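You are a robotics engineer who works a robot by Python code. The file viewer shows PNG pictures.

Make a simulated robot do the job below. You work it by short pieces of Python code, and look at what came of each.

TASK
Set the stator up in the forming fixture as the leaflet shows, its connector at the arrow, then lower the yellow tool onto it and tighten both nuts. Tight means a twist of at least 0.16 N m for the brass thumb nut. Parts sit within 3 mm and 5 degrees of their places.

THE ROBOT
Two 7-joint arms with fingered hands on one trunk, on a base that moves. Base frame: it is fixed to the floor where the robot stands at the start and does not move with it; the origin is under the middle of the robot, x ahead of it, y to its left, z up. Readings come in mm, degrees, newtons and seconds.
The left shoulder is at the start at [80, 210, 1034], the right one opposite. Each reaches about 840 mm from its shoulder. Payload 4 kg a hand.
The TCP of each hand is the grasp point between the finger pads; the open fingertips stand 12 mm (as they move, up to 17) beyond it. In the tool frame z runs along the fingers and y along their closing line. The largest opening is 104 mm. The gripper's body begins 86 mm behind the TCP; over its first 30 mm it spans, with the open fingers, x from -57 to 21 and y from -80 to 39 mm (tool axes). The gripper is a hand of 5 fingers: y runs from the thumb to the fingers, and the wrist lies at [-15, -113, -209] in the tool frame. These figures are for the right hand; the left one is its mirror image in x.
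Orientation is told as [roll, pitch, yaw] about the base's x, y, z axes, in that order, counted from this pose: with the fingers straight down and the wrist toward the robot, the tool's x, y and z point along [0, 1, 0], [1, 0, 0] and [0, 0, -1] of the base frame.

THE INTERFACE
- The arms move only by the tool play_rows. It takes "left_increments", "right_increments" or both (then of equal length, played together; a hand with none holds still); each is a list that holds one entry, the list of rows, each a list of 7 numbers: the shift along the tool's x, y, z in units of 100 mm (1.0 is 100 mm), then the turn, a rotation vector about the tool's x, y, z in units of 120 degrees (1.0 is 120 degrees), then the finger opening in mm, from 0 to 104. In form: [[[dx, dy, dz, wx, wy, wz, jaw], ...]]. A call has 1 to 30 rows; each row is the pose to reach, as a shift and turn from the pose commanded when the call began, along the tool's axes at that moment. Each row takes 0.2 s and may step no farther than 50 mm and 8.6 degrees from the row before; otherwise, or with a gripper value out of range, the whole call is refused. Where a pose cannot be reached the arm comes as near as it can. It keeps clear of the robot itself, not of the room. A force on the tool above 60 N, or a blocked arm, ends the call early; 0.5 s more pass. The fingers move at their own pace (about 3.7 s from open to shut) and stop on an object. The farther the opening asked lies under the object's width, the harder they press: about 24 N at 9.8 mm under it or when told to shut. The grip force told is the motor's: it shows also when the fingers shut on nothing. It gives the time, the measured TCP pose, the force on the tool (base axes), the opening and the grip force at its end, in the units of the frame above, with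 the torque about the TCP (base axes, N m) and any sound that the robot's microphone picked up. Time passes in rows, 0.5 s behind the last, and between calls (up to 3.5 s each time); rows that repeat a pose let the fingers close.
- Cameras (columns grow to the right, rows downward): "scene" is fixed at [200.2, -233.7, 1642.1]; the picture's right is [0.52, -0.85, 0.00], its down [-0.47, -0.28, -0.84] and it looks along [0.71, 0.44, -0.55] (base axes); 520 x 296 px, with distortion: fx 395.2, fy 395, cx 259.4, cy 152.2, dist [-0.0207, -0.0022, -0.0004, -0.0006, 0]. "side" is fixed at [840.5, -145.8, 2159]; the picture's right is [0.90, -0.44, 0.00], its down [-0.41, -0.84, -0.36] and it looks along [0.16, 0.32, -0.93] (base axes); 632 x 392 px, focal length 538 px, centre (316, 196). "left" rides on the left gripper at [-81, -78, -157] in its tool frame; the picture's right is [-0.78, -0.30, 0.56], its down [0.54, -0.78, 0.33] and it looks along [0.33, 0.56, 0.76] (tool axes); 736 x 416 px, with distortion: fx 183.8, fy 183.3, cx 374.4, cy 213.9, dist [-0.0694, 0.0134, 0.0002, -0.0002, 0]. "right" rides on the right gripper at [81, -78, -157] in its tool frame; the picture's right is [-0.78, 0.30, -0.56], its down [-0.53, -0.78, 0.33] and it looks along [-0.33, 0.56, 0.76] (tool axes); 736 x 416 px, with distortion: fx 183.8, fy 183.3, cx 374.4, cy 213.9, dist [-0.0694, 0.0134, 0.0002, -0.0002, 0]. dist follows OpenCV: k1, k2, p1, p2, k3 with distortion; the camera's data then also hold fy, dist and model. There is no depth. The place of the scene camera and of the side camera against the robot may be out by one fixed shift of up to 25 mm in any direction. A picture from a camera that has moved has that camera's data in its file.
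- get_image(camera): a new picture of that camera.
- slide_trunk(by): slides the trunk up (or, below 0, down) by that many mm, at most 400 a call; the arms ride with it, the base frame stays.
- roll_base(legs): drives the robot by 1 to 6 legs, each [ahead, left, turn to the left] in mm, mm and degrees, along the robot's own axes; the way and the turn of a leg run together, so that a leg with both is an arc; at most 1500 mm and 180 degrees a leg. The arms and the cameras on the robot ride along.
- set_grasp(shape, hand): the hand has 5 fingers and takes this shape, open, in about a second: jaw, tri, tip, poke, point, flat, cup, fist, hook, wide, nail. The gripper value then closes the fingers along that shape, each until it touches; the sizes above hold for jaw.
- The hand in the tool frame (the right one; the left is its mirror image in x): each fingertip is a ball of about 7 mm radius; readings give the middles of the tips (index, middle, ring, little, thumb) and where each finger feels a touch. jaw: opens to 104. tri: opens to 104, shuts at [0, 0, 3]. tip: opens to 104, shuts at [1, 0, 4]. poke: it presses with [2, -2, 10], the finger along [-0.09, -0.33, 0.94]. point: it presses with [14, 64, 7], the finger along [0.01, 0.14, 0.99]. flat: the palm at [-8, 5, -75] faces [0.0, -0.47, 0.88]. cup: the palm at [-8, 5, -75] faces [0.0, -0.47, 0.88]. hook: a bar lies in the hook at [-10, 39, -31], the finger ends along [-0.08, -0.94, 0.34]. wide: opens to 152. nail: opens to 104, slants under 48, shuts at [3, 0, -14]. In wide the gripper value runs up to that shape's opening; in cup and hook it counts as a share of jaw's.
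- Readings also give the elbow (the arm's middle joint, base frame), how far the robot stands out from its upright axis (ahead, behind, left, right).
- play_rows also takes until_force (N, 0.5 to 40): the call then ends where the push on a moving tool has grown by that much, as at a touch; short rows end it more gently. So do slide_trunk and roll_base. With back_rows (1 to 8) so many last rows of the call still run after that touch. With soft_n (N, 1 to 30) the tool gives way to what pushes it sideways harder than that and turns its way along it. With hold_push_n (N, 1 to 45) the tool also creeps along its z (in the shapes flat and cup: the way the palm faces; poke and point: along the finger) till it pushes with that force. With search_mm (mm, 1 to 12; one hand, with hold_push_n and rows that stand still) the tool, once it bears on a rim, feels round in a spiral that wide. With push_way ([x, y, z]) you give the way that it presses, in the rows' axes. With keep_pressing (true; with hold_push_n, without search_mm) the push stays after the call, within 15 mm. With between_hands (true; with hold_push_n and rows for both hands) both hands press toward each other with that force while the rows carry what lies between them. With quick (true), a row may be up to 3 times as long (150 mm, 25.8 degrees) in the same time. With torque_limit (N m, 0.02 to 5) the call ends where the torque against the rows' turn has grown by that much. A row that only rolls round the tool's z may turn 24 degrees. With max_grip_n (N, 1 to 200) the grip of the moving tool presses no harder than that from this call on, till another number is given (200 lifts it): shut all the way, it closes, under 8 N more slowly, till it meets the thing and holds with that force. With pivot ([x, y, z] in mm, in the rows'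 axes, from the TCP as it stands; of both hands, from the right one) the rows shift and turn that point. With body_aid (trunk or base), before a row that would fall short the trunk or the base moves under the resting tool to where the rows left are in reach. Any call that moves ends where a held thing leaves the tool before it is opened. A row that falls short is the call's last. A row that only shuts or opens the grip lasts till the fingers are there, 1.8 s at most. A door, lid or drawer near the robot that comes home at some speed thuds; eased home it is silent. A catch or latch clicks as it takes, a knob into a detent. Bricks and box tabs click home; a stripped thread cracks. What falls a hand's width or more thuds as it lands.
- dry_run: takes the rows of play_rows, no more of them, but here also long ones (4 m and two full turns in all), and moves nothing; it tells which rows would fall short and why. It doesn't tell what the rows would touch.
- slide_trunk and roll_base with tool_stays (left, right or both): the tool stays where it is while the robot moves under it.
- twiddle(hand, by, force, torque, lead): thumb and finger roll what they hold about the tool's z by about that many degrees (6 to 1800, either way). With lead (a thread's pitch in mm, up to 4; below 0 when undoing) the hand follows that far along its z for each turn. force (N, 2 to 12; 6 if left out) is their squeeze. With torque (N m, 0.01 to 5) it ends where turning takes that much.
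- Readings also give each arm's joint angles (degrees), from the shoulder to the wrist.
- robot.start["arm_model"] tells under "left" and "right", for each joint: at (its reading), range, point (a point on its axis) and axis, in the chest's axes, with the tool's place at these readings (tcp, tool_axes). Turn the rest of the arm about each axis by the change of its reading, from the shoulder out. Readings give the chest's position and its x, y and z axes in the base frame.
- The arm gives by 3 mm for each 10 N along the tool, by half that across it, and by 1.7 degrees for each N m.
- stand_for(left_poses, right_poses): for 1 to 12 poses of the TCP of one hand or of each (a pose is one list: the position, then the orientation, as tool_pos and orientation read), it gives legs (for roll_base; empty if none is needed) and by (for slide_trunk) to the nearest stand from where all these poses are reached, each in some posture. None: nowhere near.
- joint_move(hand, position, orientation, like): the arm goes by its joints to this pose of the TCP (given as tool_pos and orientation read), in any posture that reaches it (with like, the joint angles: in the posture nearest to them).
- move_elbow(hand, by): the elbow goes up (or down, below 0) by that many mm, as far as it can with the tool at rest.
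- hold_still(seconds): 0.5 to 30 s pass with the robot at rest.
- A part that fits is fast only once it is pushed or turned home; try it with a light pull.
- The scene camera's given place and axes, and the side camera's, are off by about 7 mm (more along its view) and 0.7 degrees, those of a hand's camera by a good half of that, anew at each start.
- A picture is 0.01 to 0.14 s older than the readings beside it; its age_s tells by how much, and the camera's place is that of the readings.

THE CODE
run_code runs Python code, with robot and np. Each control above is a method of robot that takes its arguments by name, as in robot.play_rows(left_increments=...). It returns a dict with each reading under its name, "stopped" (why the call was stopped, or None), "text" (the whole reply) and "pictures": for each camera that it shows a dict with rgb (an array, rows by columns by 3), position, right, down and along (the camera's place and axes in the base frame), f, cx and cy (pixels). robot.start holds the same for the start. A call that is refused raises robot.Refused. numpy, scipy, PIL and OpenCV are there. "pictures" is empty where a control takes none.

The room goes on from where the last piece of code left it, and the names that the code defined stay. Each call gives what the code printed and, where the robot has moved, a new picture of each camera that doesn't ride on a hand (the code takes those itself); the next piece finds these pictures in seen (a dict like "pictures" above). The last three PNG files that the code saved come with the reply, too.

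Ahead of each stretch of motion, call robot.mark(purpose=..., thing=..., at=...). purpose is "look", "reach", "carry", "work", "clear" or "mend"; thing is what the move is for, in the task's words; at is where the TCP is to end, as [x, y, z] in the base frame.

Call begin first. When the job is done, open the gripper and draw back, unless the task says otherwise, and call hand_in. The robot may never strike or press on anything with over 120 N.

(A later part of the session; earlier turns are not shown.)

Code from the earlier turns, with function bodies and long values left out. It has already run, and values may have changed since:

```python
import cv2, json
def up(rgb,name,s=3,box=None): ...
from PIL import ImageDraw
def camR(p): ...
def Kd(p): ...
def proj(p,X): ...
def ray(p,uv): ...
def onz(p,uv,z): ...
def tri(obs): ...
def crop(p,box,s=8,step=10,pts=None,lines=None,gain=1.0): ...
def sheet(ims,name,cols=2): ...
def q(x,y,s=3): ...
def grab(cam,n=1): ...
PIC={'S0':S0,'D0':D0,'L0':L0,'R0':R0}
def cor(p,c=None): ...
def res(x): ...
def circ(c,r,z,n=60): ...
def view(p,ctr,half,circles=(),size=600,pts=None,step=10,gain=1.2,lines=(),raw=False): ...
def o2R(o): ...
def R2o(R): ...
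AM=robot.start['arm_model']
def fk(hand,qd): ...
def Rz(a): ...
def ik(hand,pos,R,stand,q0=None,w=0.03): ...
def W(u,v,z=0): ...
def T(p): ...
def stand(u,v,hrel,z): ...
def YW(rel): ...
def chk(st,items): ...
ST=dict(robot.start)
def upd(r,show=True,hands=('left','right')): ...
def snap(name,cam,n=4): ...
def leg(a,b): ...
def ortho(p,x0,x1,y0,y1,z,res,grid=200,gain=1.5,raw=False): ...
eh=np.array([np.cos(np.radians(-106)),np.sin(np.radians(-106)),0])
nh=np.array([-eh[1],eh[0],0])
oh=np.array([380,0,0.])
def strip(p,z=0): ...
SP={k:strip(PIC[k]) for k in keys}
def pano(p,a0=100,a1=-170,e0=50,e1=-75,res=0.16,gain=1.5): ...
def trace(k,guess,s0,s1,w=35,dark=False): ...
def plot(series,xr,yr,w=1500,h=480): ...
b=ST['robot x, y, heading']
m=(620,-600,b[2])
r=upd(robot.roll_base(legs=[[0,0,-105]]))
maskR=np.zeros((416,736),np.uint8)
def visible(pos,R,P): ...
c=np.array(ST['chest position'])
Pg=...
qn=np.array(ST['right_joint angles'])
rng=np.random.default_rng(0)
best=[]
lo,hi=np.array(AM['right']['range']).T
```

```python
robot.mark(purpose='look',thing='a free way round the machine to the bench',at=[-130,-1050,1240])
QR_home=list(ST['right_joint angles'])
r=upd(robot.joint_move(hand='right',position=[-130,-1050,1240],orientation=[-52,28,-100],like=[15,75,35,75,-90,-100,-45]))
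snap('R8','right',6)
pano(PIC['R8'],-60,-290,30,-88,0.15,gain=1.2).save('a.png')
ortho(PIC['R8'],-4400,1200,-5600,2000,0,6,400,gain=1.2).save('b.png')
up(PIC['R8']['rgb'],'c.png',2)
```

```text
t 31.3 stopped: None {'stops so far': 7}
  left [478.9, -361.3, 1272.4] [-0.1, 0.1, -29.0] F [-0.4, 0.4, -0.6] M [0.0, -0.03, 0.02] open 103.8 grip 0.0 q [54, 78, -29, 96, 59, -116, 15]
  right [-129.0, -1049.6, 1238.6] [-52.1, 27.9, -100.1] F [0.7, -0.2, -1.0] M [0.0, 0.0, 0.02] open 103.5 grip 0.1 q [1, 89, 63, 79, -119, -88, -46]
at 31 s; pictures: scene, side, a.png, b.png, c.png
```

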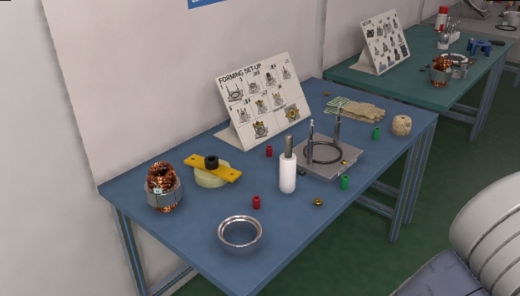

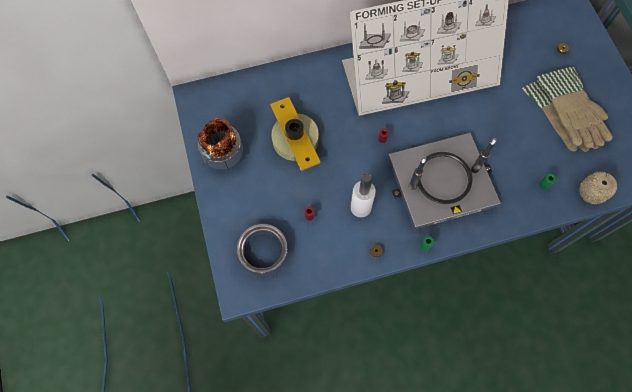

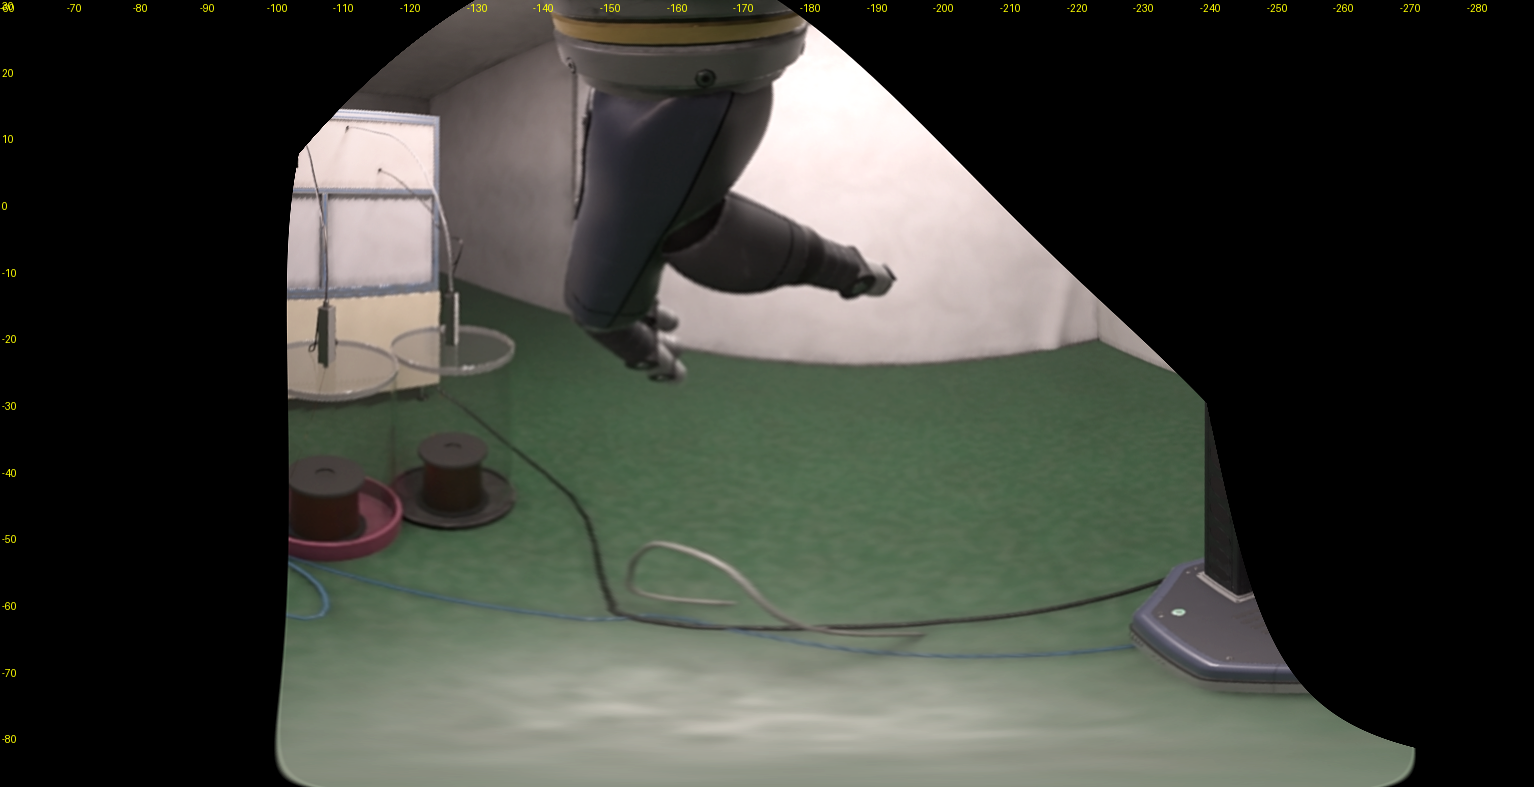

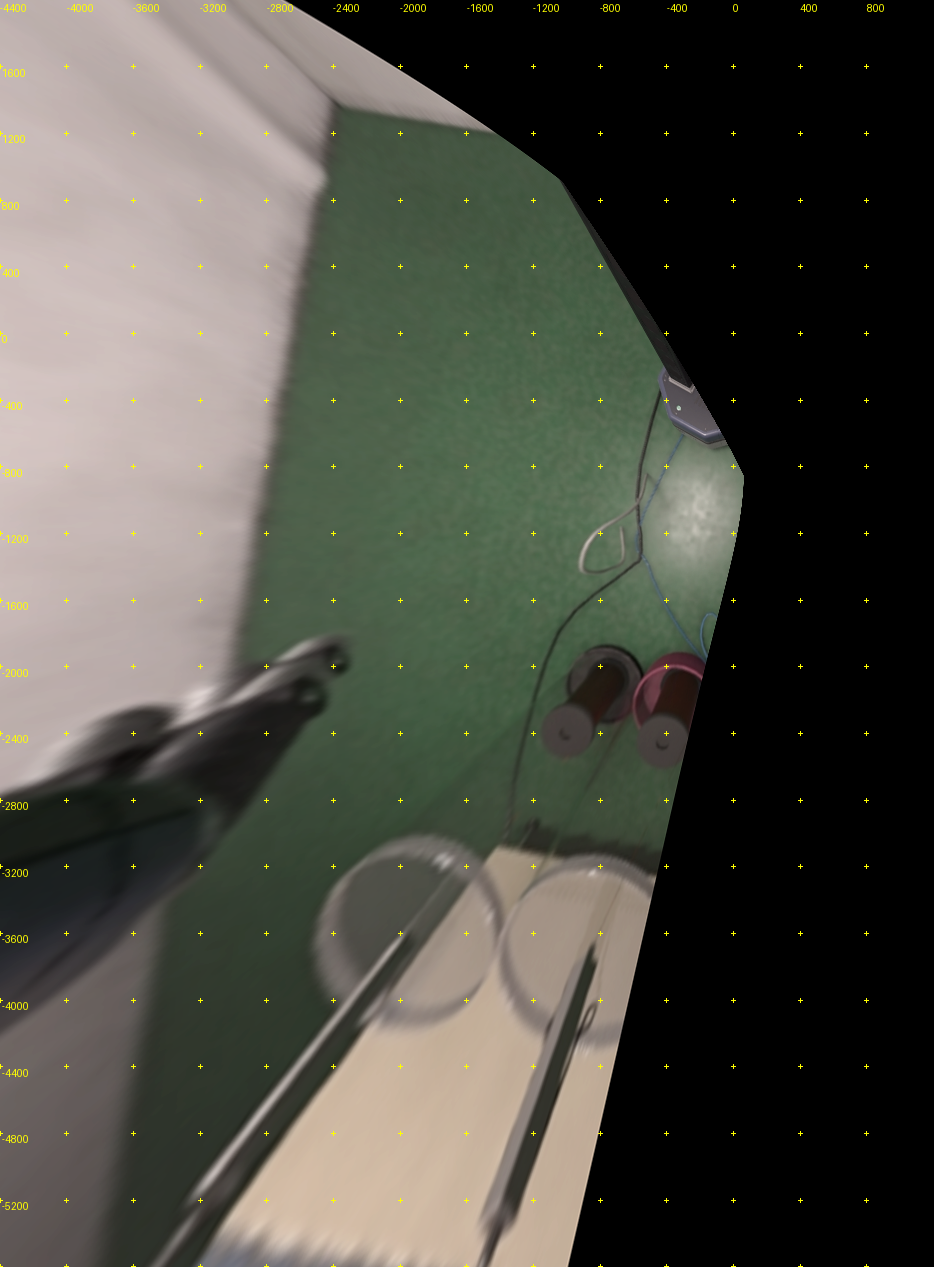

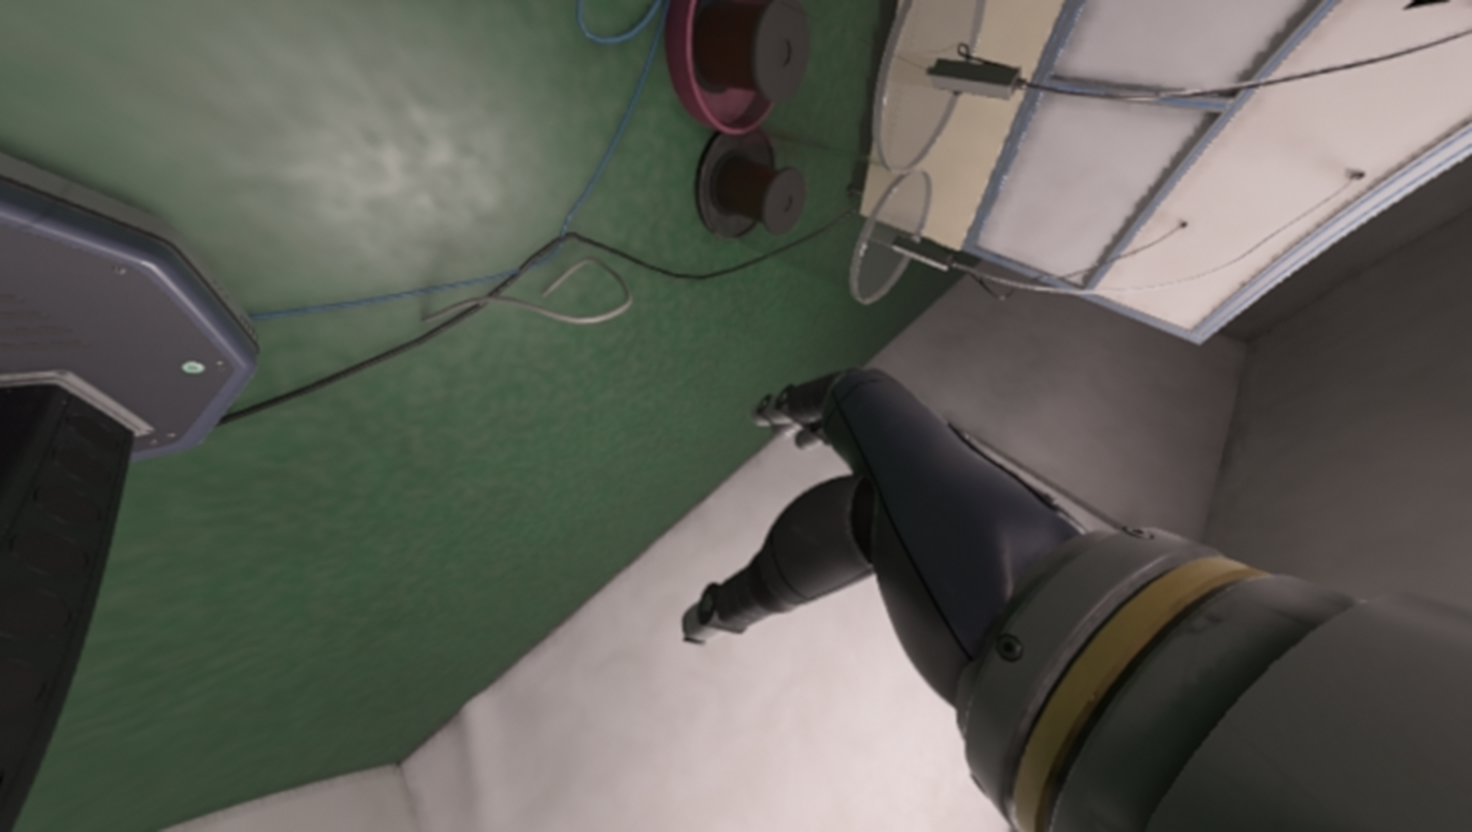

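```python
robot.mark(purpose='mend',thing='way round the machine to the bench',at=[865,240,825])
b=ST['robot x, y, heading']; m=(-950,150,b[2])
r=upd(robot.roll_base(legs=[leg(b,m)])); print(r['robot x, y, heading'],r['chest position'])
EPOCH=7
snap('R9','right');snap('L9','left')
sheet([ortho(PIC[k],-3200,1200,-3600,1600,0,7,400,gain=1.2) for k in('L9','R9')],'b.png')
```

```text
t 37.6 stopped: stopped in leg 1: the robot was blocked (the scanner: something stands in the base's way); the commanded pose is now the measured one {'stops so far': 8, 'stopped in leg 1': "the robot was blocked (the scanner: something stands in the base's way); the commanded pose is now the measured one"}
  left [370.2, -281.0, 1270.4] [-0.2, 0.1, -29.0] F [-0.4, -0.9, -0.2] M [0.01, -0.02, 0.02] open 103.8 grip 0.1 q [54, 78, -29, 96, 59, -116, 15]
  right [-240.3, -971.5, 1240.6] [-52.2, 27.8, -100.2] F [-0.6, 0.4, -0.3] M [-0.02, -0.03, 0.0] open 103.5 grip 0.0 q [2, 89, 63, 79, -119, -88, -45]
[-218.6, -354.1, -29.3] [-213.3, -356.5, 1294.3]
at 38 s; pictures: scene, side, b.png
```

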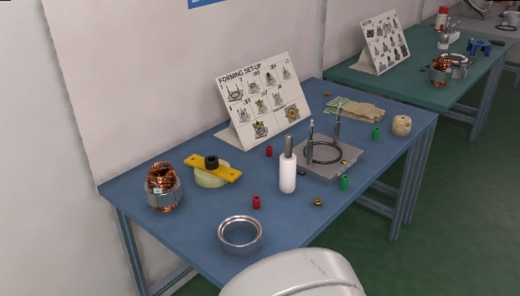

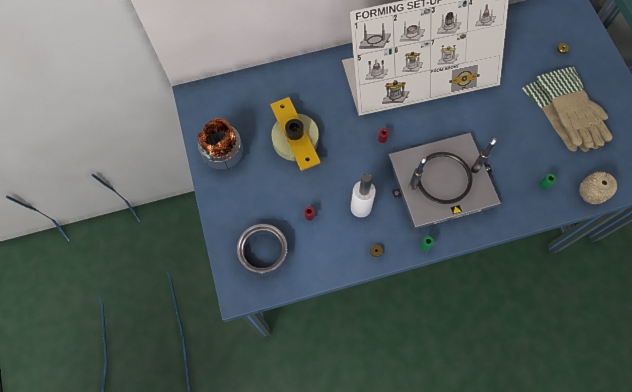

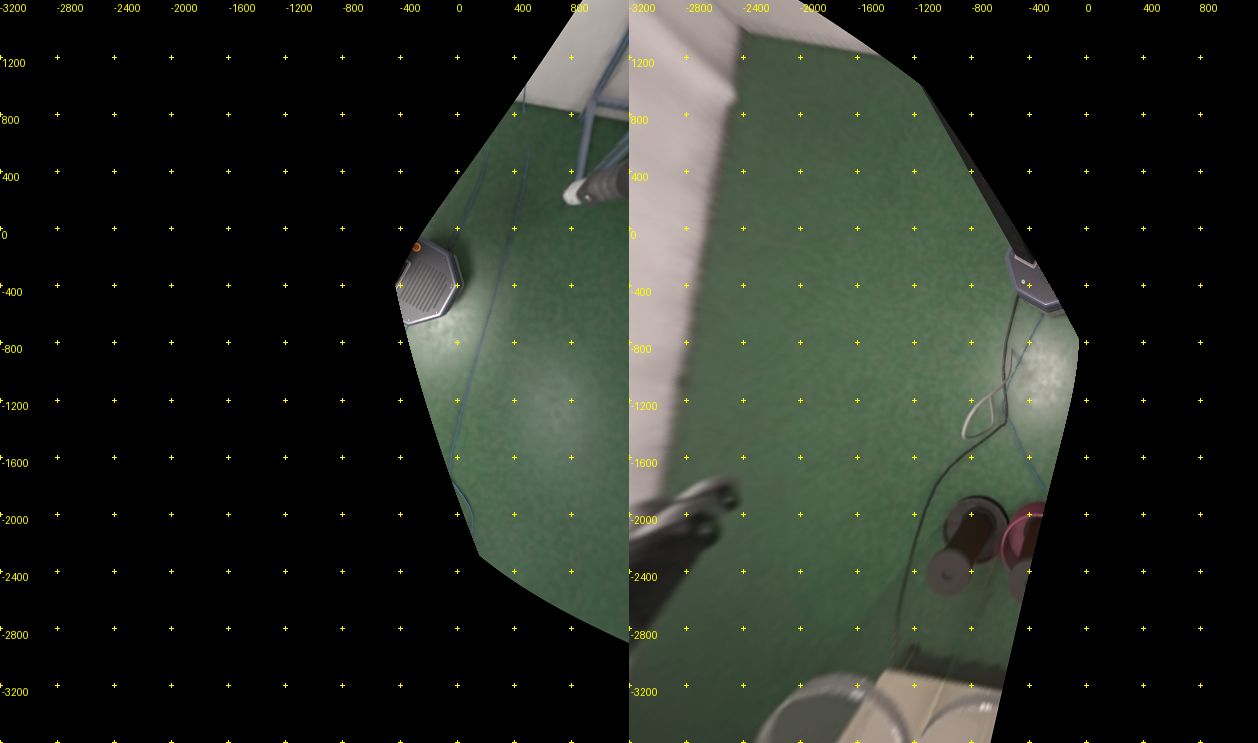

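```python
snap('R9','right',10)
poses=[(3,1,0),(19.3,1.9,1),(40,28.7,1),(-149,-227.3,-35.5),(-72.4,-367.3,-28.1),(-100.9,-429.9,-27),(-103.8,-434.8,-29),(-213.3,-356.5,-29.1)]
ims=[]
for k in('R8','R9'):
    im=ortho(PIC[k],-1100,500,-1600,500,0,2,200,gain=1.3); d=ImageDraw.Draw(im)
    if k=='R8':
      for (x,y,h),c in zip(poses,['white','red','red','white','orange','magenta','magenta','cyan']):
        P=[Rz(h)@np.array([a,b_,0])+[x,y,0] for a,b_ in[(270,270),(270,-270),(-270,-270),(-270,270),(270,270)]]
        d.line([((p[0]+1100)/2,(500-p[1])/2) for p in P],fill=c)
    ims.append(im)
sheet(ims,'b.png')
ls=np.arange(-900,500,3.)
for k in('R8','R9','R4'): SP[k]=strip(PIC[k])
def sl(x,y): d=np.array([x,y,0])-oh; return d@eh,d@nh
gb=np.array([sl(-420,-300),sl(-455,-395),sl(-525,-620),sl(-562,-800),sl(-580,-1000),sl(-555,-1330)]).T
hb=[trace(k,(gb[0],gb[1]),560,1500,30,True) for k in('R8','R9','R4')]
plot(hb,(500,1600),(-720,-520)).save('a.png')
print([np.round(sl(x,y)) for x,y,h in poses])
crop(PIC['R9'],(0,60,340,300),4,20,gain=1.6).save('c.png')
```

```text
[array([ 103., -363.]), array([  98., -347.]), array([  66., -335.]), array([ 364., -446.]), array([ 478., -334.]), array([ 546., -344.]), array([ 551., -345.]), array([ 506., -472.])]
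at 38 s; pictures: b.png, a.png, c.png
```

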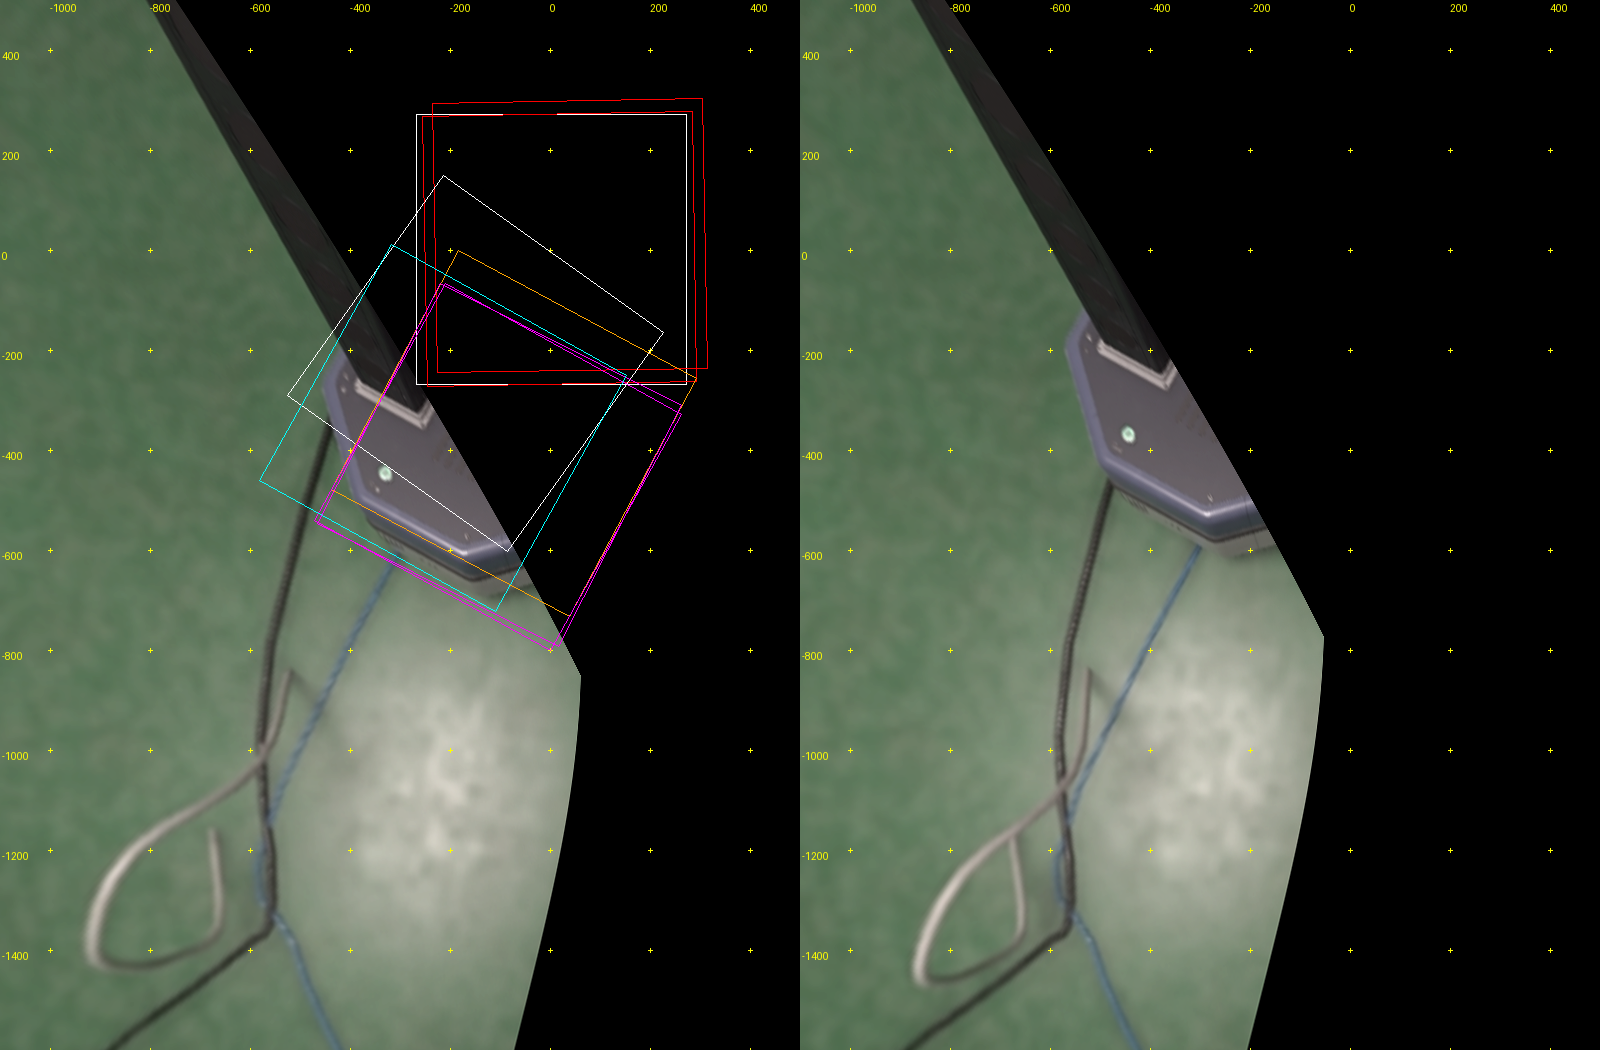

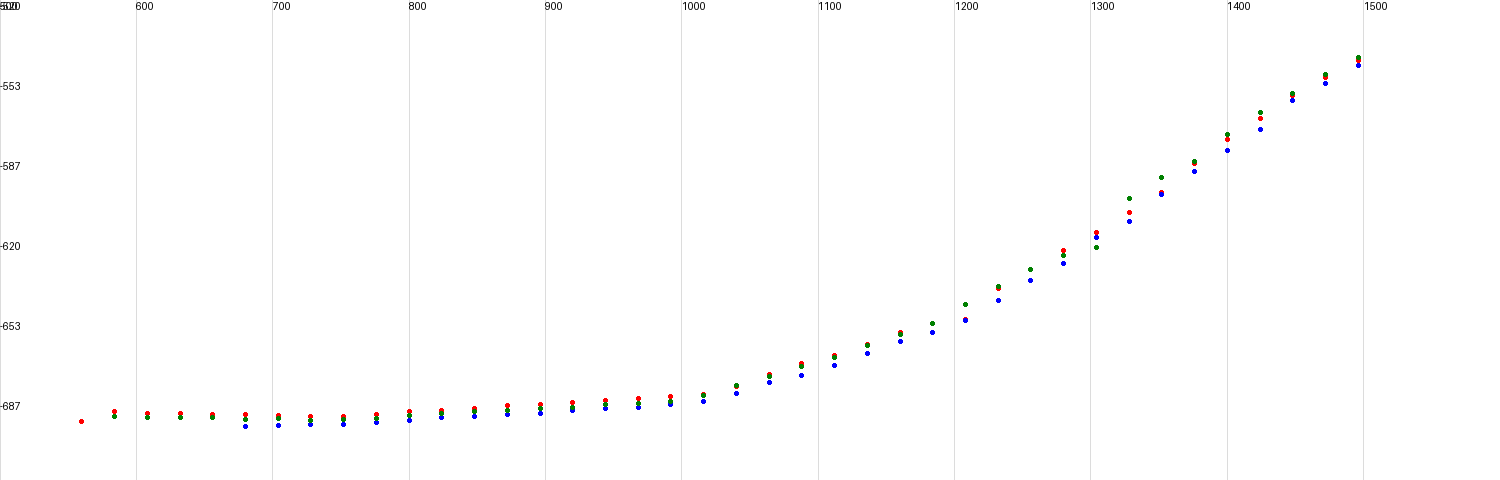

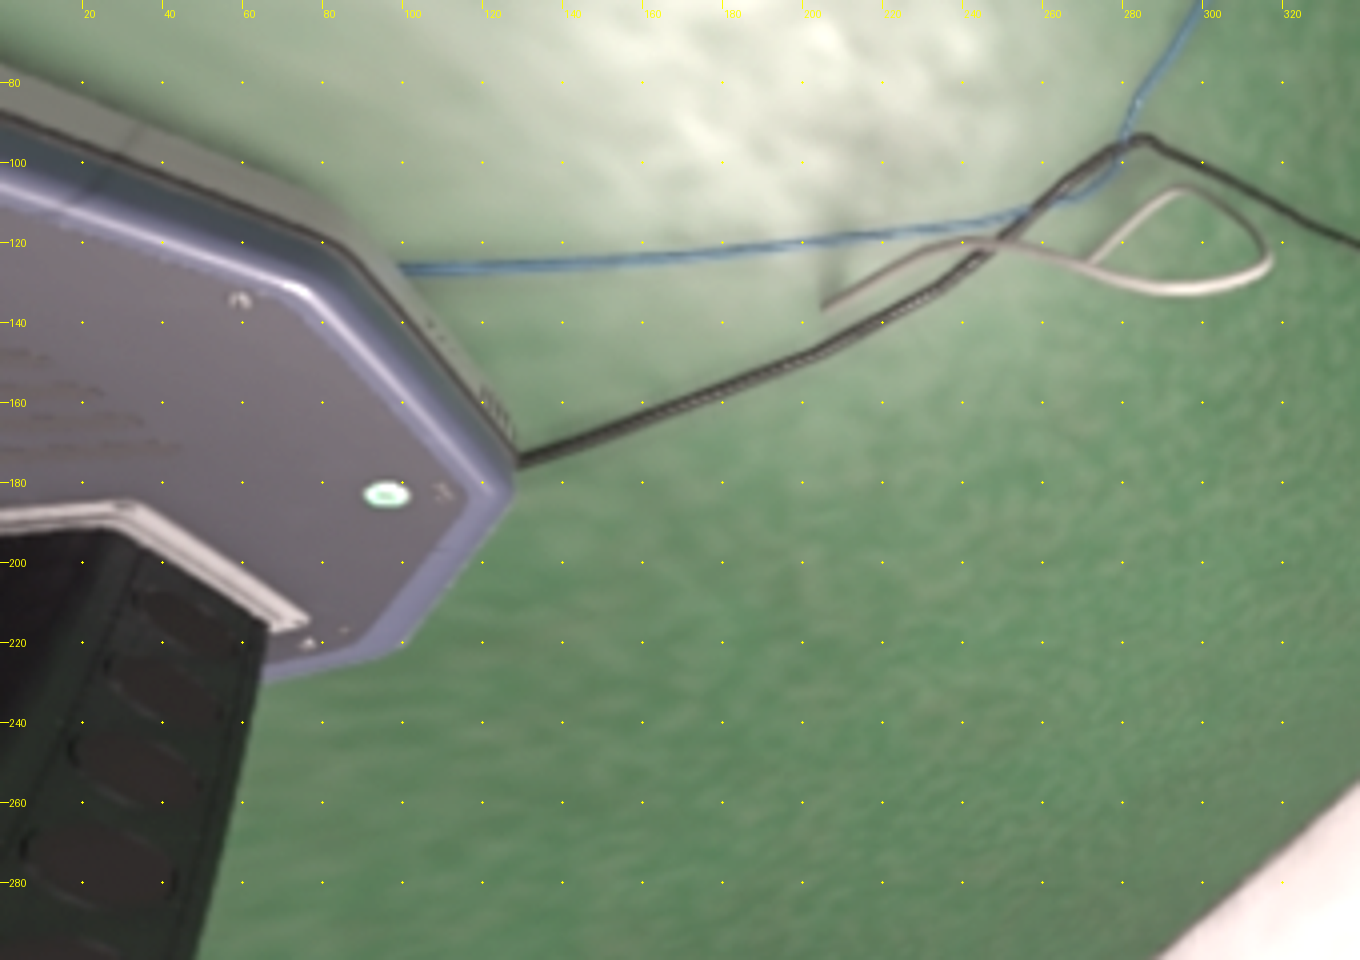

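```python
b=ST['robot x, y, heading']; m=(-740,440,b[2])
r=upd(robot.roll_base(legs=[leg(b,m)])); print(r['robot x, y, heading'],r['chest position'])
EPOCH=8
snap('R10','right');snap('L10','left')
sheet([ortho(PIC[k],-2400,1200,-2000,1600,0,5,400,gain=1.2) for k in('L10','R10')],'b.png')
```

```text
t 39.2 stopped: stopped in leg 1: the robot was blocked (the scanner: something stands in the base's way); the commanded pose is now the measured one {'stops so far': 9, 'stopped in leg 1': "the robot was blocked (the scanner: something stands in the base's way); the commanded pose is now the measured one"}
  left [370.2, -281.0, 1270.4] [-0.2, 0.1, -29.0] F [0.1, 0.8, 0.7] M [0.02, -0.01, 0.0] open 103.8 grip 0.1 q [54, 78, -29, 96, 59, -116, 15]
  right [-240.3, -971.5, 1240.6] [-52.2, 27.8, -100.2] F [0.9, 0.3, 0.1] M [0.02, -0.01, -0.01] open 103.5 grip 0.1 q [1, 89, 63, 79, -119, -88, -45]
[-218.6, -354.1, -29.3] [-213.4, -356.5, 1294.3]
at 39 s; pictures: scene, side, b.png
```

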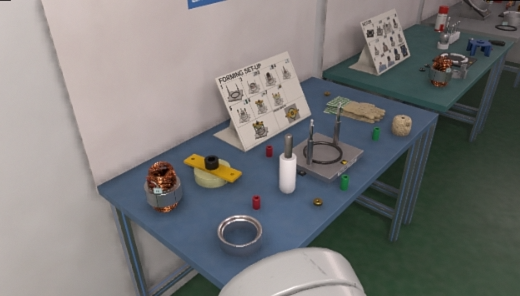

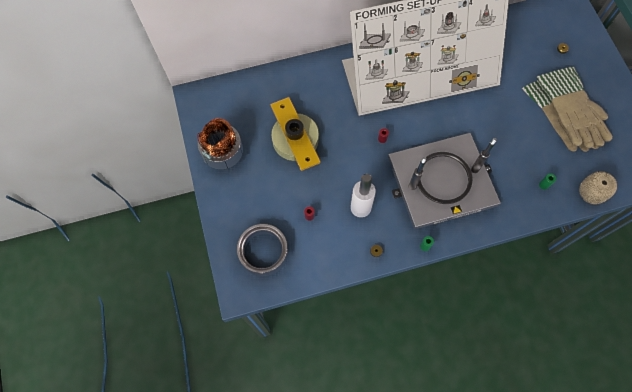

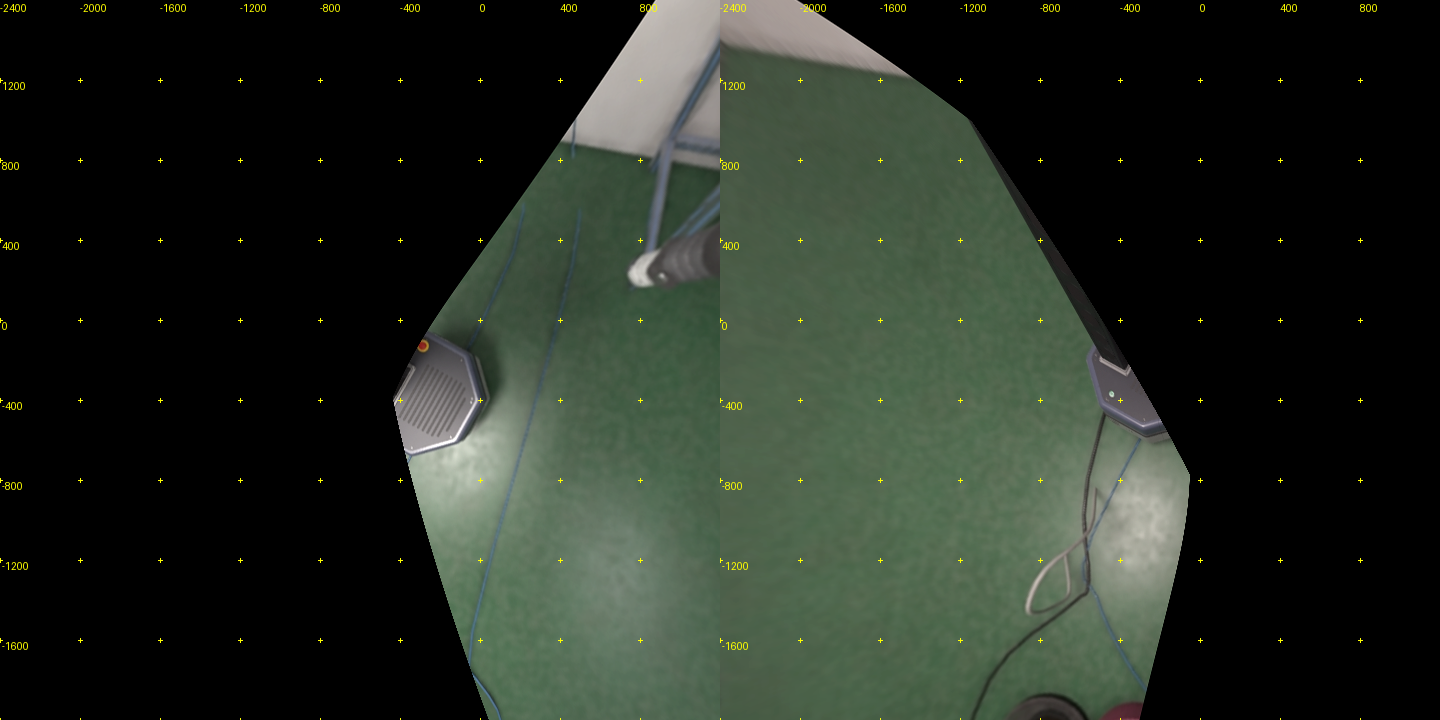

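```python
def fromsl(a): a=np.array(a,float); return (oh+a[:,:1]*eh+a[:,1:]*nh)[:,:2]
H2=fromsl([(-580,-40),(-290,0),(120,11),(1190,8),(1610,22)]); H2=np.r_[H2,[[-55,-1750],[0,-2100]]]
H1=fromsl([(-520,-315),(-270,-300),(85,-353),(950,-534),(1280,-590)]); H1=np.r_[H1,[[-585,-1260],[-515,-1380],[-400,-1630],[-150,-1980]]]
HB=fromsl([(-500,-690),(740,-691),(1010,-683),(1200,-648),(1500,-540)]); HB=np.r_[HB,[[-570,-1360],[-880,-1600],[-1050,-1780]]]
HW=np.array([[-518,-840],[-540,-1000],[-680,-1250],[-600,-1300],[-678,-1160]])
def dens(L,h=5):
    c=np.r_[0,np.cumsum(np.linalg.norm(np.diff(L,axis=0),axis=1))]; t=np.arange(0,c[-1],h); return np.c_[np.interp(t,c,L[:,0]),np.interp(t,c,L[:,1])]
LEAD=np.concatenate([dens(L) for L in(H1,H2,HB,HW)])
def amount(p,b,shape='box'):
    d=(LEAD-p[:2])@Rz(p[2])[:2,:2]
    return 5*((np.abs(d).max(1) if shape=='box' else np.linalg.norm(d,axis=1))<b).sum()
def along(p,lg,f):
    th=lg[2]*f; d=Rz(p[2]+th/2)@np.array([lg[0],lg[1],0])*f*np.sinc(th/360); return np.array([p[0]+d[0],p[1]+d[1],p[2]+th])
for shape,bs in(('box',(270,300,330,345,355,370,400)),('circ',(370,390,420))):
    for b_ in bs:
        print(shape,b_,[[int(amount(along(poses[i],leg(poses[i],poses[i+1]),f),b_,shape)-amount(np.array(poses[i]),b_,shape)) for f in(.25,.5,.75,1,1.15)] for i in(2,3,6)],[int(amount(np.array(p),b_,shape)) for p in poses])
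cur=np.array(poses[-1]); out=[]
for ang in range(-90,280,10):
    for th in range(-150,151,15):
        lg=[1000*np.cos(np.radians(ang-cur[2])),1000*np.sin(np.radians(ang-cur[2])),th]
        e=along(cur,lg,1)
        if amount(e,355)>700: continue
        ex=[max(amount(along(cur,lg,f),b_)-amount(cur,b_) for f in np.arange(.04,1,.03)) for b_ in(345,360)]
        out.append((max(ex),ang,th,ex,np.round(e)))
out.sort(key=lambda t:t[0])
for o in out[:12]: print(o)
```

```text
box 270 [[-35, -55, 70, 255, 325], [-80, -190, -320, -320, -320], [45, 190, 335, 480, 555]] [625, 605, 605, 860, 540, 545, 540, 1020]
box 300 [[-215, -235, 85, 200, 260], [-75, -175, -295, -385, -305], [130, 275, 420, 535, 540]] [835, 845, 845, 1045, 660, 630, 680, 1215]
box 330 [[-175, 85, 5, 40, 85], [-65, -125, -150, -160, -175], [0, 105, 245, 260, 265]] [1170, 1185, 1185, 1225, 1065, 1050, 1075, 1335]
box 345 [[-60, 35, -35, -40, 0], [-50, -45, -50, -50, -45], [-5, 15, 120, 125, 125]] [1345, 1350, 1355, 1315, 1265, 1275, 1275, 1400]
box 355 [[5, -40, -35, -95, -65], [0, 5, 15, 25, 45], [0, 0, 40, 40, 40]] [1455, 1465, 1470, 1375, 1400, 1420, 1400, 1440]
box 370 [[140, 10, -35, -120, -145], [15, 30, 60, 90, 115], [0, -5, -95, -95, -95]] [1630, 1635, 1640, 1520, 1610, 1640, 1595, 1500]
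box 400 [[405, 425, -65, -165, -220], [35, 80, 130, 200, 245], [-5, -85, -225, -360, -365]] [1990, 1980, 1990, 1825, 2025, 2080, 1985, 1625]
circ 370 [[-10, -130, -25, 70, 110], [-50, -115, -225, -115, -245], [-60, 35, 110, 155, 175]] [1080, 1215, 1225, 1295, 1180, 1180, 1180, 1335]
circ 390 [[-5, -60, -175, -90, -50], [-45, -105, 30, 50, -5], [-110, -125, -60, -15, 10]] [1435, 1470, 1475, 1385, 1435, 1430, 1440, 1425]
circ 420 [[-5, -25, -155, -250, -215], [-45, 150, 215, 210, 190], [-30, -210, -225, -185, -160]] [1760, 1770, 1775, 1525, 1735, 1745, 1740, 1555]
(np.int64(-35), 0, -105, [np.int64(-95), np.int64(-35)], array([  314., -1043.,  -134.]))
(np.int64(-35), 10, -90, [np.int64(-75), np.int64(-35)], array([ 524., -873., -119.]))
(np.int64(-30), 0, -90, [np.int64(-85), np.int64(-30)], array([ 423., -993., -119.]))
(np.int64(-30), 10, -105, [np.int64(-85), np.int64(-30)], array([ 425., -941., -134.]))
(np.int64(-25), 0, -75, [np.int64(-70), np.int64(-25)], array([ 525., -923., -104.]))
(np.int64(-25), 10, -120, [np.int64(-85), np.int64(-25)], array([ 318., -990., -149.]))
(np.int64(-25), 20, -105, [np.int64(-75), np.int64(-25)], array([ 517., -822., -134.]))
(np.int64(-25), 20, -90, [np.int64(-65), np.int64(-25)], array([ 603., -737., -119.]))
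(np.int64(-20), -20, -60, [np.int64(-65), np.int64(-20)], array([  401., -1088.,   -89.]))
(np.int64(-20), 0, -60, [np.int64(-60), np.int64(-20)], array([ 614., -834.,  -89.]))
(np.int64(-20), 10, -75, [np.int64(-60), np.int64(-20)], array([ 612., -786., -104.]))
(np.int64(-15), -10, -60, [np.int64(-65), np.int64(-15)], array([ 518., -970.,  -89.]))
at 39 s; pictures: none, as the robot has not moved
```

```python
LEAD=np.concatenate([dens(L,4) for L in(H1,H2,HB,HW)])
def amt(p,B):
    d=(LEAD-p[:2])@Rz(p[2])[:2,:2]; d=d[np.abs(d).max(1)<430]
    return 4*((d[:,0][None]<B[:,:1])&(d[:,0][None]>-B[:,1:2])&(np.abs(d[:,1])[None]<B[:,2:3])).sum(1)
B=np.array([[a,a+e,b_] for a in range(320,400,5) for e in(-15,0,15,30) for b_ in range(280,410,10)],float)
drives=[(0,[391.7,-1.6,24.9],16/392),(1,[326,-18.5,24.2],0),(1,[101,123,0],33/159),(2,leg(poses[2],poses[3]),None),(3,leg((-153.1,-225.9,-35.5),(450,-850,5)),7.4/40.5),(4,leg((-75.8,-367.3,-28.2),(-370,-1200,-16)),69/885),(5,leg((-106.3,-428.6,-27),(620,-600,-27)),0),(5,[0,0,-105],2/105),(6,leg((-106.9,-428.8,-28.8),(-950,150,-28.8)),135/1023),(7,leg((-218.6,-354.1,-29.3),(-740,440,-29.3)),0)]
from scipy.stats import norm
ll=np.zeros(len(B))
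for i,lg,fs in drives:
    p0=np.array(poses[i]); a0=amt(p0,B); df=20/max(np.hypot(lg[0],lg[1]),abs(np.radians(lg[2]))*450)
    for f in np.arange(df,(1 if fs is None else fs)+df*.3,df): ll+=norm.logcdf((25-(amt(along(p0,lg,f),B)-a0))/35)
    if fs is not None: ll+=norm.logcdf(((amt(along(p0,lg,fs+df),B)-a0)-25)/35)
o=np.argsort(-ll)[:40]; print(np.c_[B[o],ll[o]][:12]); Bs=B[o]; wt=np.exp(ll[o]-ll[o][0]); wt/=wt.sum()
out=[]
for ang in range(-60,70,5):
    for th in range(-160,161,10):
        lg=[1100*np.cos(np.radians(ang-cur[2])),1100*np.sin(np.radians(ang-cur[2])),th]
        e=along(cur,lg,1)
        if amt(e,Bs[:1])[0]>600: continue
        ex=np.array([amt(along(cur,lg,f),Bs)-amt(cur,Bs) for f in np.arange(.018,.7,.018)])
        out.append((float(np.exp(norm.logcdf((25-ex)/35).sum(0))@wt),ang,th,np.round(e),(ex@wt)[:20].astype(int)))
out.sort(key=lambda t:-t[0])
for o_ in out[:8]+[t for t in out if t[2]>=0][:3]+[t for t in out if -60<=t[2]<0][:3]: print(o_)
```

```text
[[340.   370.   370.   -22.05]
 [340.   370.   380.   -22.67]
 [340.   370.   390.   -22.93]
 [340.   370.   400.   -23.41]
 [345.   360.   370.   -23.43]
 [340.   370.   350.   -23.7 ]
 [340.   370.   360.   -23.88]
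 [350.   365.   310.   -24.06]
 [345.   360.   380.   -24.25]
 [360.   345.   310.   -24.28]
 [345.   360.   390.   -24.54]
 [360.   345.   320.   -24.56]]
(0.6049082692031859, -5, -100, array([  341., -1147.,  -129.]), array([   5,  -28,  -69,  -73,  -71,  -75,  -75,  -71,  -65,  -62,  -56,  -79, -152, -214, -272, -306, -323, -334, -339, -341]))
(0.5890242708233752, -5, -90, array([  423., -1115.,  -119.]), array([   5,  -23,  -68,  -70,  -73,  -72,  -71,  -75,  -70,  -69,  -62,  -58, -115, -185, -246, -282, -306, -320, -334, -340]))
(0.5823046434159966, 0, -110, array([  325., -1125.,  -139.]), array([   8,  -36,  -70,  -74,  -72,  -74,  -72,  -69,  -61,  -55,  -50, -100, -163, -230, -276, -310, -321, -326, -324, -314]))
(0.5803971954552847, 5, -110, array([  390., -1076.,  -139.]), array([   6,  -29,  -68,  -73,  -75,  -74,  -73,  -70,  -62,  -58,  -47,  -86, -155, -209, -262, -296, -308, -311, -307, -299]))
(0.577377309276706, 5, -120, array([  308., -1102.,  -149.]), array([   7,  -37,  -73,  -72,  -73,  -73,  -69,  -63,  -57,  -50,  -46, -113, -176, -232, -281, -308, -315, -305, -295, -306]))
(0.5750502858668091, -10, -80, array([  438., -1132.,  -109.]), array([   4,  -16,  -64,  -70,  -71,  -73,  -73,  -74,  -74,  -71,  -70,  -65,  -87, -154, -221, -264, -291, -315, -332, -345]))
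(0.574978079599451, -5, -80, array([  503., -1073.,  -109.]), array([   4,  -16,  -64,  -68,  -71,  -72,  -76,  -77,  -72,  -70,  -67,  -64,  -79, -149, -208, -249, -277, -300, -317, -328]))
(0.574884830641823, 0, -100, array([  407., -1096.,  -129.]), array([   8,  -29,  -67,  -70,  -73,  -74,  -74,  -74,  -70,  -63,  -55,  -69, -138, -203, -255, -294, -311, -321, -325, -326]))
(0.06988801734058116, -30, 20, array([ 815., -731.,   -9.]), array([   0,   -2,   -9,  -35,  -32,  -28,  -26,  -18,  -13,    0,   -8,  -11,  -11,  -12,  -10,  -11,   -9,  -32, -192, -397]))
(0.06950632056280442, -25, 20, array([ 844., -640.,   -9.]), array([  -1,   -3,  -10,  -36,  -30,  -29,  -23,  -17,  -12,   -3,   -9,  -10,  -10,  -12,  -11,   -9,  -11,  -27, -171, -373]))
(0.06808314980311507, -35, 20, array([ 779., -819.,   -9.]), array([   0,   -1,   -8,  -33,  -33,  -27,  -22,  -19,  -14,   -2,   -2,   -9,  -12,  -12,  -10,  -11,  -14,  -30, -186, -391]))
(0.5105747748167369, -20, -60, array([  462., -1161.,   -89.]), array([   5,   -7,  -59,  -63,  -66,  -68,  -72,  -71,  -74,  -72,  -75,  -71,  -66,  -69, -133, -188, -227, -264, -300, -327]))
(0.5080840146303615, -5, -60, array([ 647., -959.,  -89.]), array([   3,   -6,  -59,  -63,  -66,  -69,  -72,  -70,  -74,  -73,  -73,  -73,  -63,  -60,  -96, -138, -181, -219, -254, -282]))
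(0.5046803091920037, -25, -60, array([  389., -1217.,   -89.]), array([   5,   -5,  -59,  -64,  -66,  -67,  -71,  -73,  -73,  -75,  -70,  -72,  -68,  -72, -139, -197, -240, -277, -309, -337]))
at 39 s; pictures: none, as the robot has not moved
```

```python
robot.mark(purpose='mend',thing='getting the base off the leads on the floor',at=[865,240,825])
ang=-7; lg=[float(1150*np.cos(np.radians(ang-cur[2]))),float(1150*np.sin(np.radians(ang-cur[2]))),-84]
r=upd(robot.roll_base(legs=[lg])); print(r['robot x, y, heading'],r['chest position'],sl(*r['chest position'][:2]))
EPOCH=9
snap('R11','right');snap('L11','left')
sheet([ortho(PIC[k],-1400,2200,-2600,1000,0,5,400,gain=1.2) for k in('L11','R11')],'b.png')
```

```text
t 45.1 stopped: stopped in leg 1: the robot was blocked (the scanner: something stands in the base's way); the commanded pose is now the measured one {'stops so far': 10, 'stopped in leg 1': "the robot was blocked (the scanner: something stands in the base's way); the commanded pose is now the measured one"}
  left [481.9, -389.6, 1269.4] [0.0, 0.1, -37.3] F [-1.2, 0.2, 0.0] M [-0.01, -0.01, 0.02] open 103.8 grip 0.1 q [54, 78, -30, 96, 59, -116, 15]
  right [-220.2, -983.5, 1240.4] [-52.1, 27.7, -108.4] F [0.0, -0.7, 0.3] M [-0.02, -0.01, 0.01] open 103.5 grip 0.0 q [2, 89, 63, 79, -119, -88, -45]
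[-109.2, -374.8, -37.1] [-107.3, -378.6, 1295.5] (np.float64(498.2517615718712), np.float64(-364.06652151842695))
at 45 s; pictures: scene, side, b.png
```

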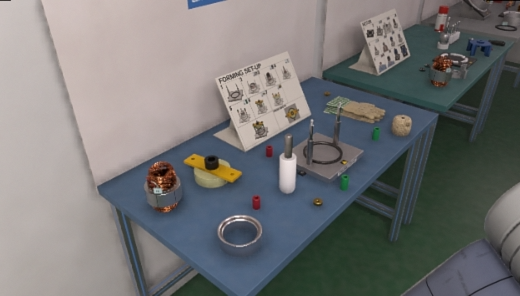

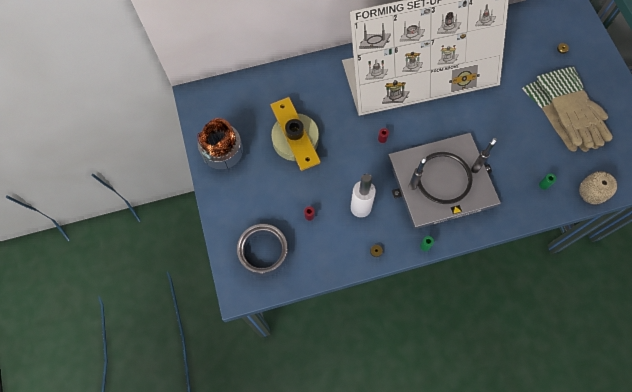

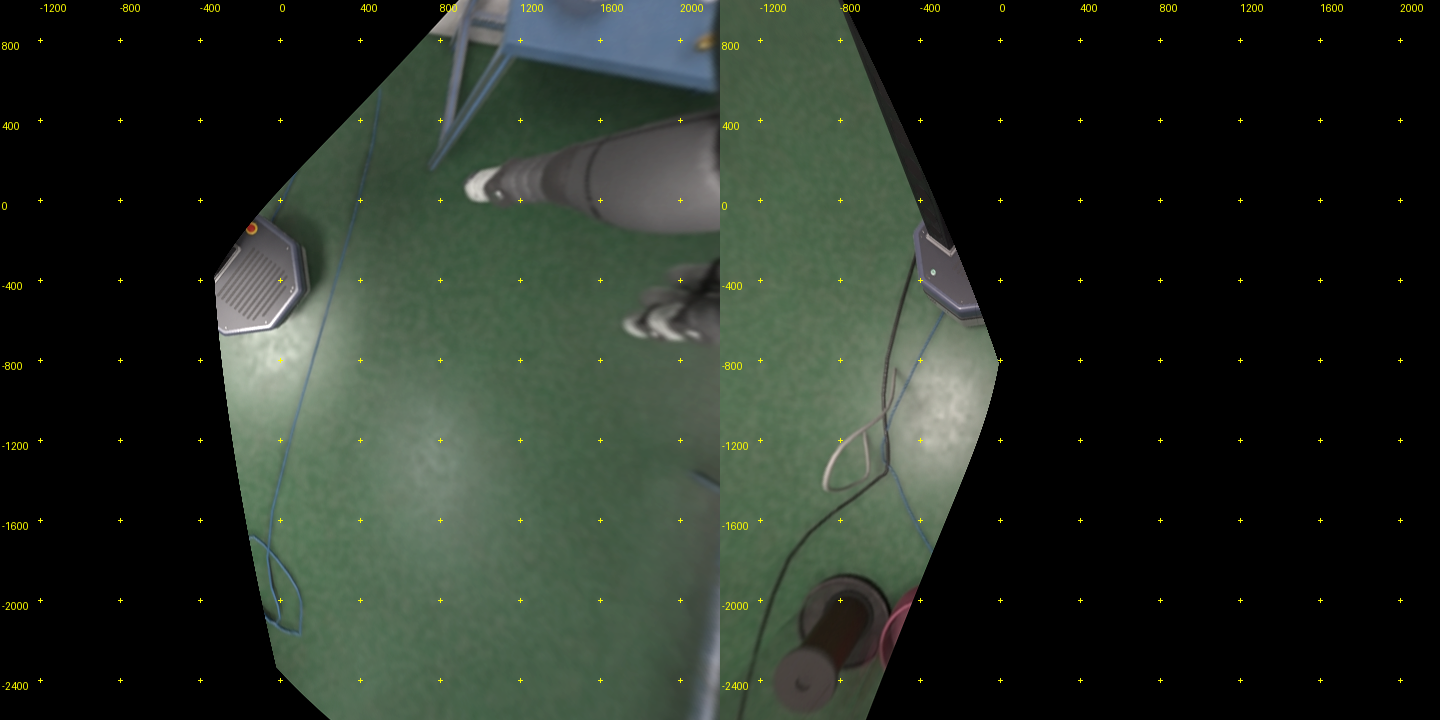

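```python
b=ST['robot x, y, heading']; p1=fromsl([(760,-338)])[0]; p2=fromsl([(760,540)])[0]
m=(p1[0]-3,p1[1],-16); m2=(p2[0],p2[1],-16)
r=upd(robot.roll_base(legs=[leg(b,m),leg(m,m2)])); print(r['robot x, y, heading'],r['chest position'],sl(*r['chest position'][:2]))
EPOCH=10
snap('R12','right');snap('L12','left')
sheet([ortho(PIC[k],-1400,2200,-2600,1000,0,5,400,gain=1.2) for k in('L12','R12')],'b.png')
```

```text
t 51.0 stopped: stopped in leg 1: the robot was blocked (the scanner: something stands in the base's way); the commanded pose is now the measured one {'stops so far': 11, 'stopped in leg 1': "the robot was blocked (the scanner: something stands in the base's way); the commanded pose is now the measured one"}
  left [439.5, -408.1, 1270.6] [0.0, 0.1, -27.2] F [0.7, -0.2, -0.1] M [-0.01, 0.01, -0.01] open 103.8 grip 0.1 q [54, 78, -30, 96, 59, -116, 15]
  right [-146.7, -1117.4, 1239.7] [-52.2, 27.8, -98.4] F [-0.5, 0.4, 0.1] M [0.01, 0.01, 0.01] open 103.5 grip 0.0 q [2, 89, 63, 79, -119, -88, -45]
[-144.6, -498.7, -27.2] [-140.8, -501.0, 1295.3] (np.float64(625.1440445745909), np.float64(-362.53077598035986))
at 51 s; pictures: scene, side, b.png
```

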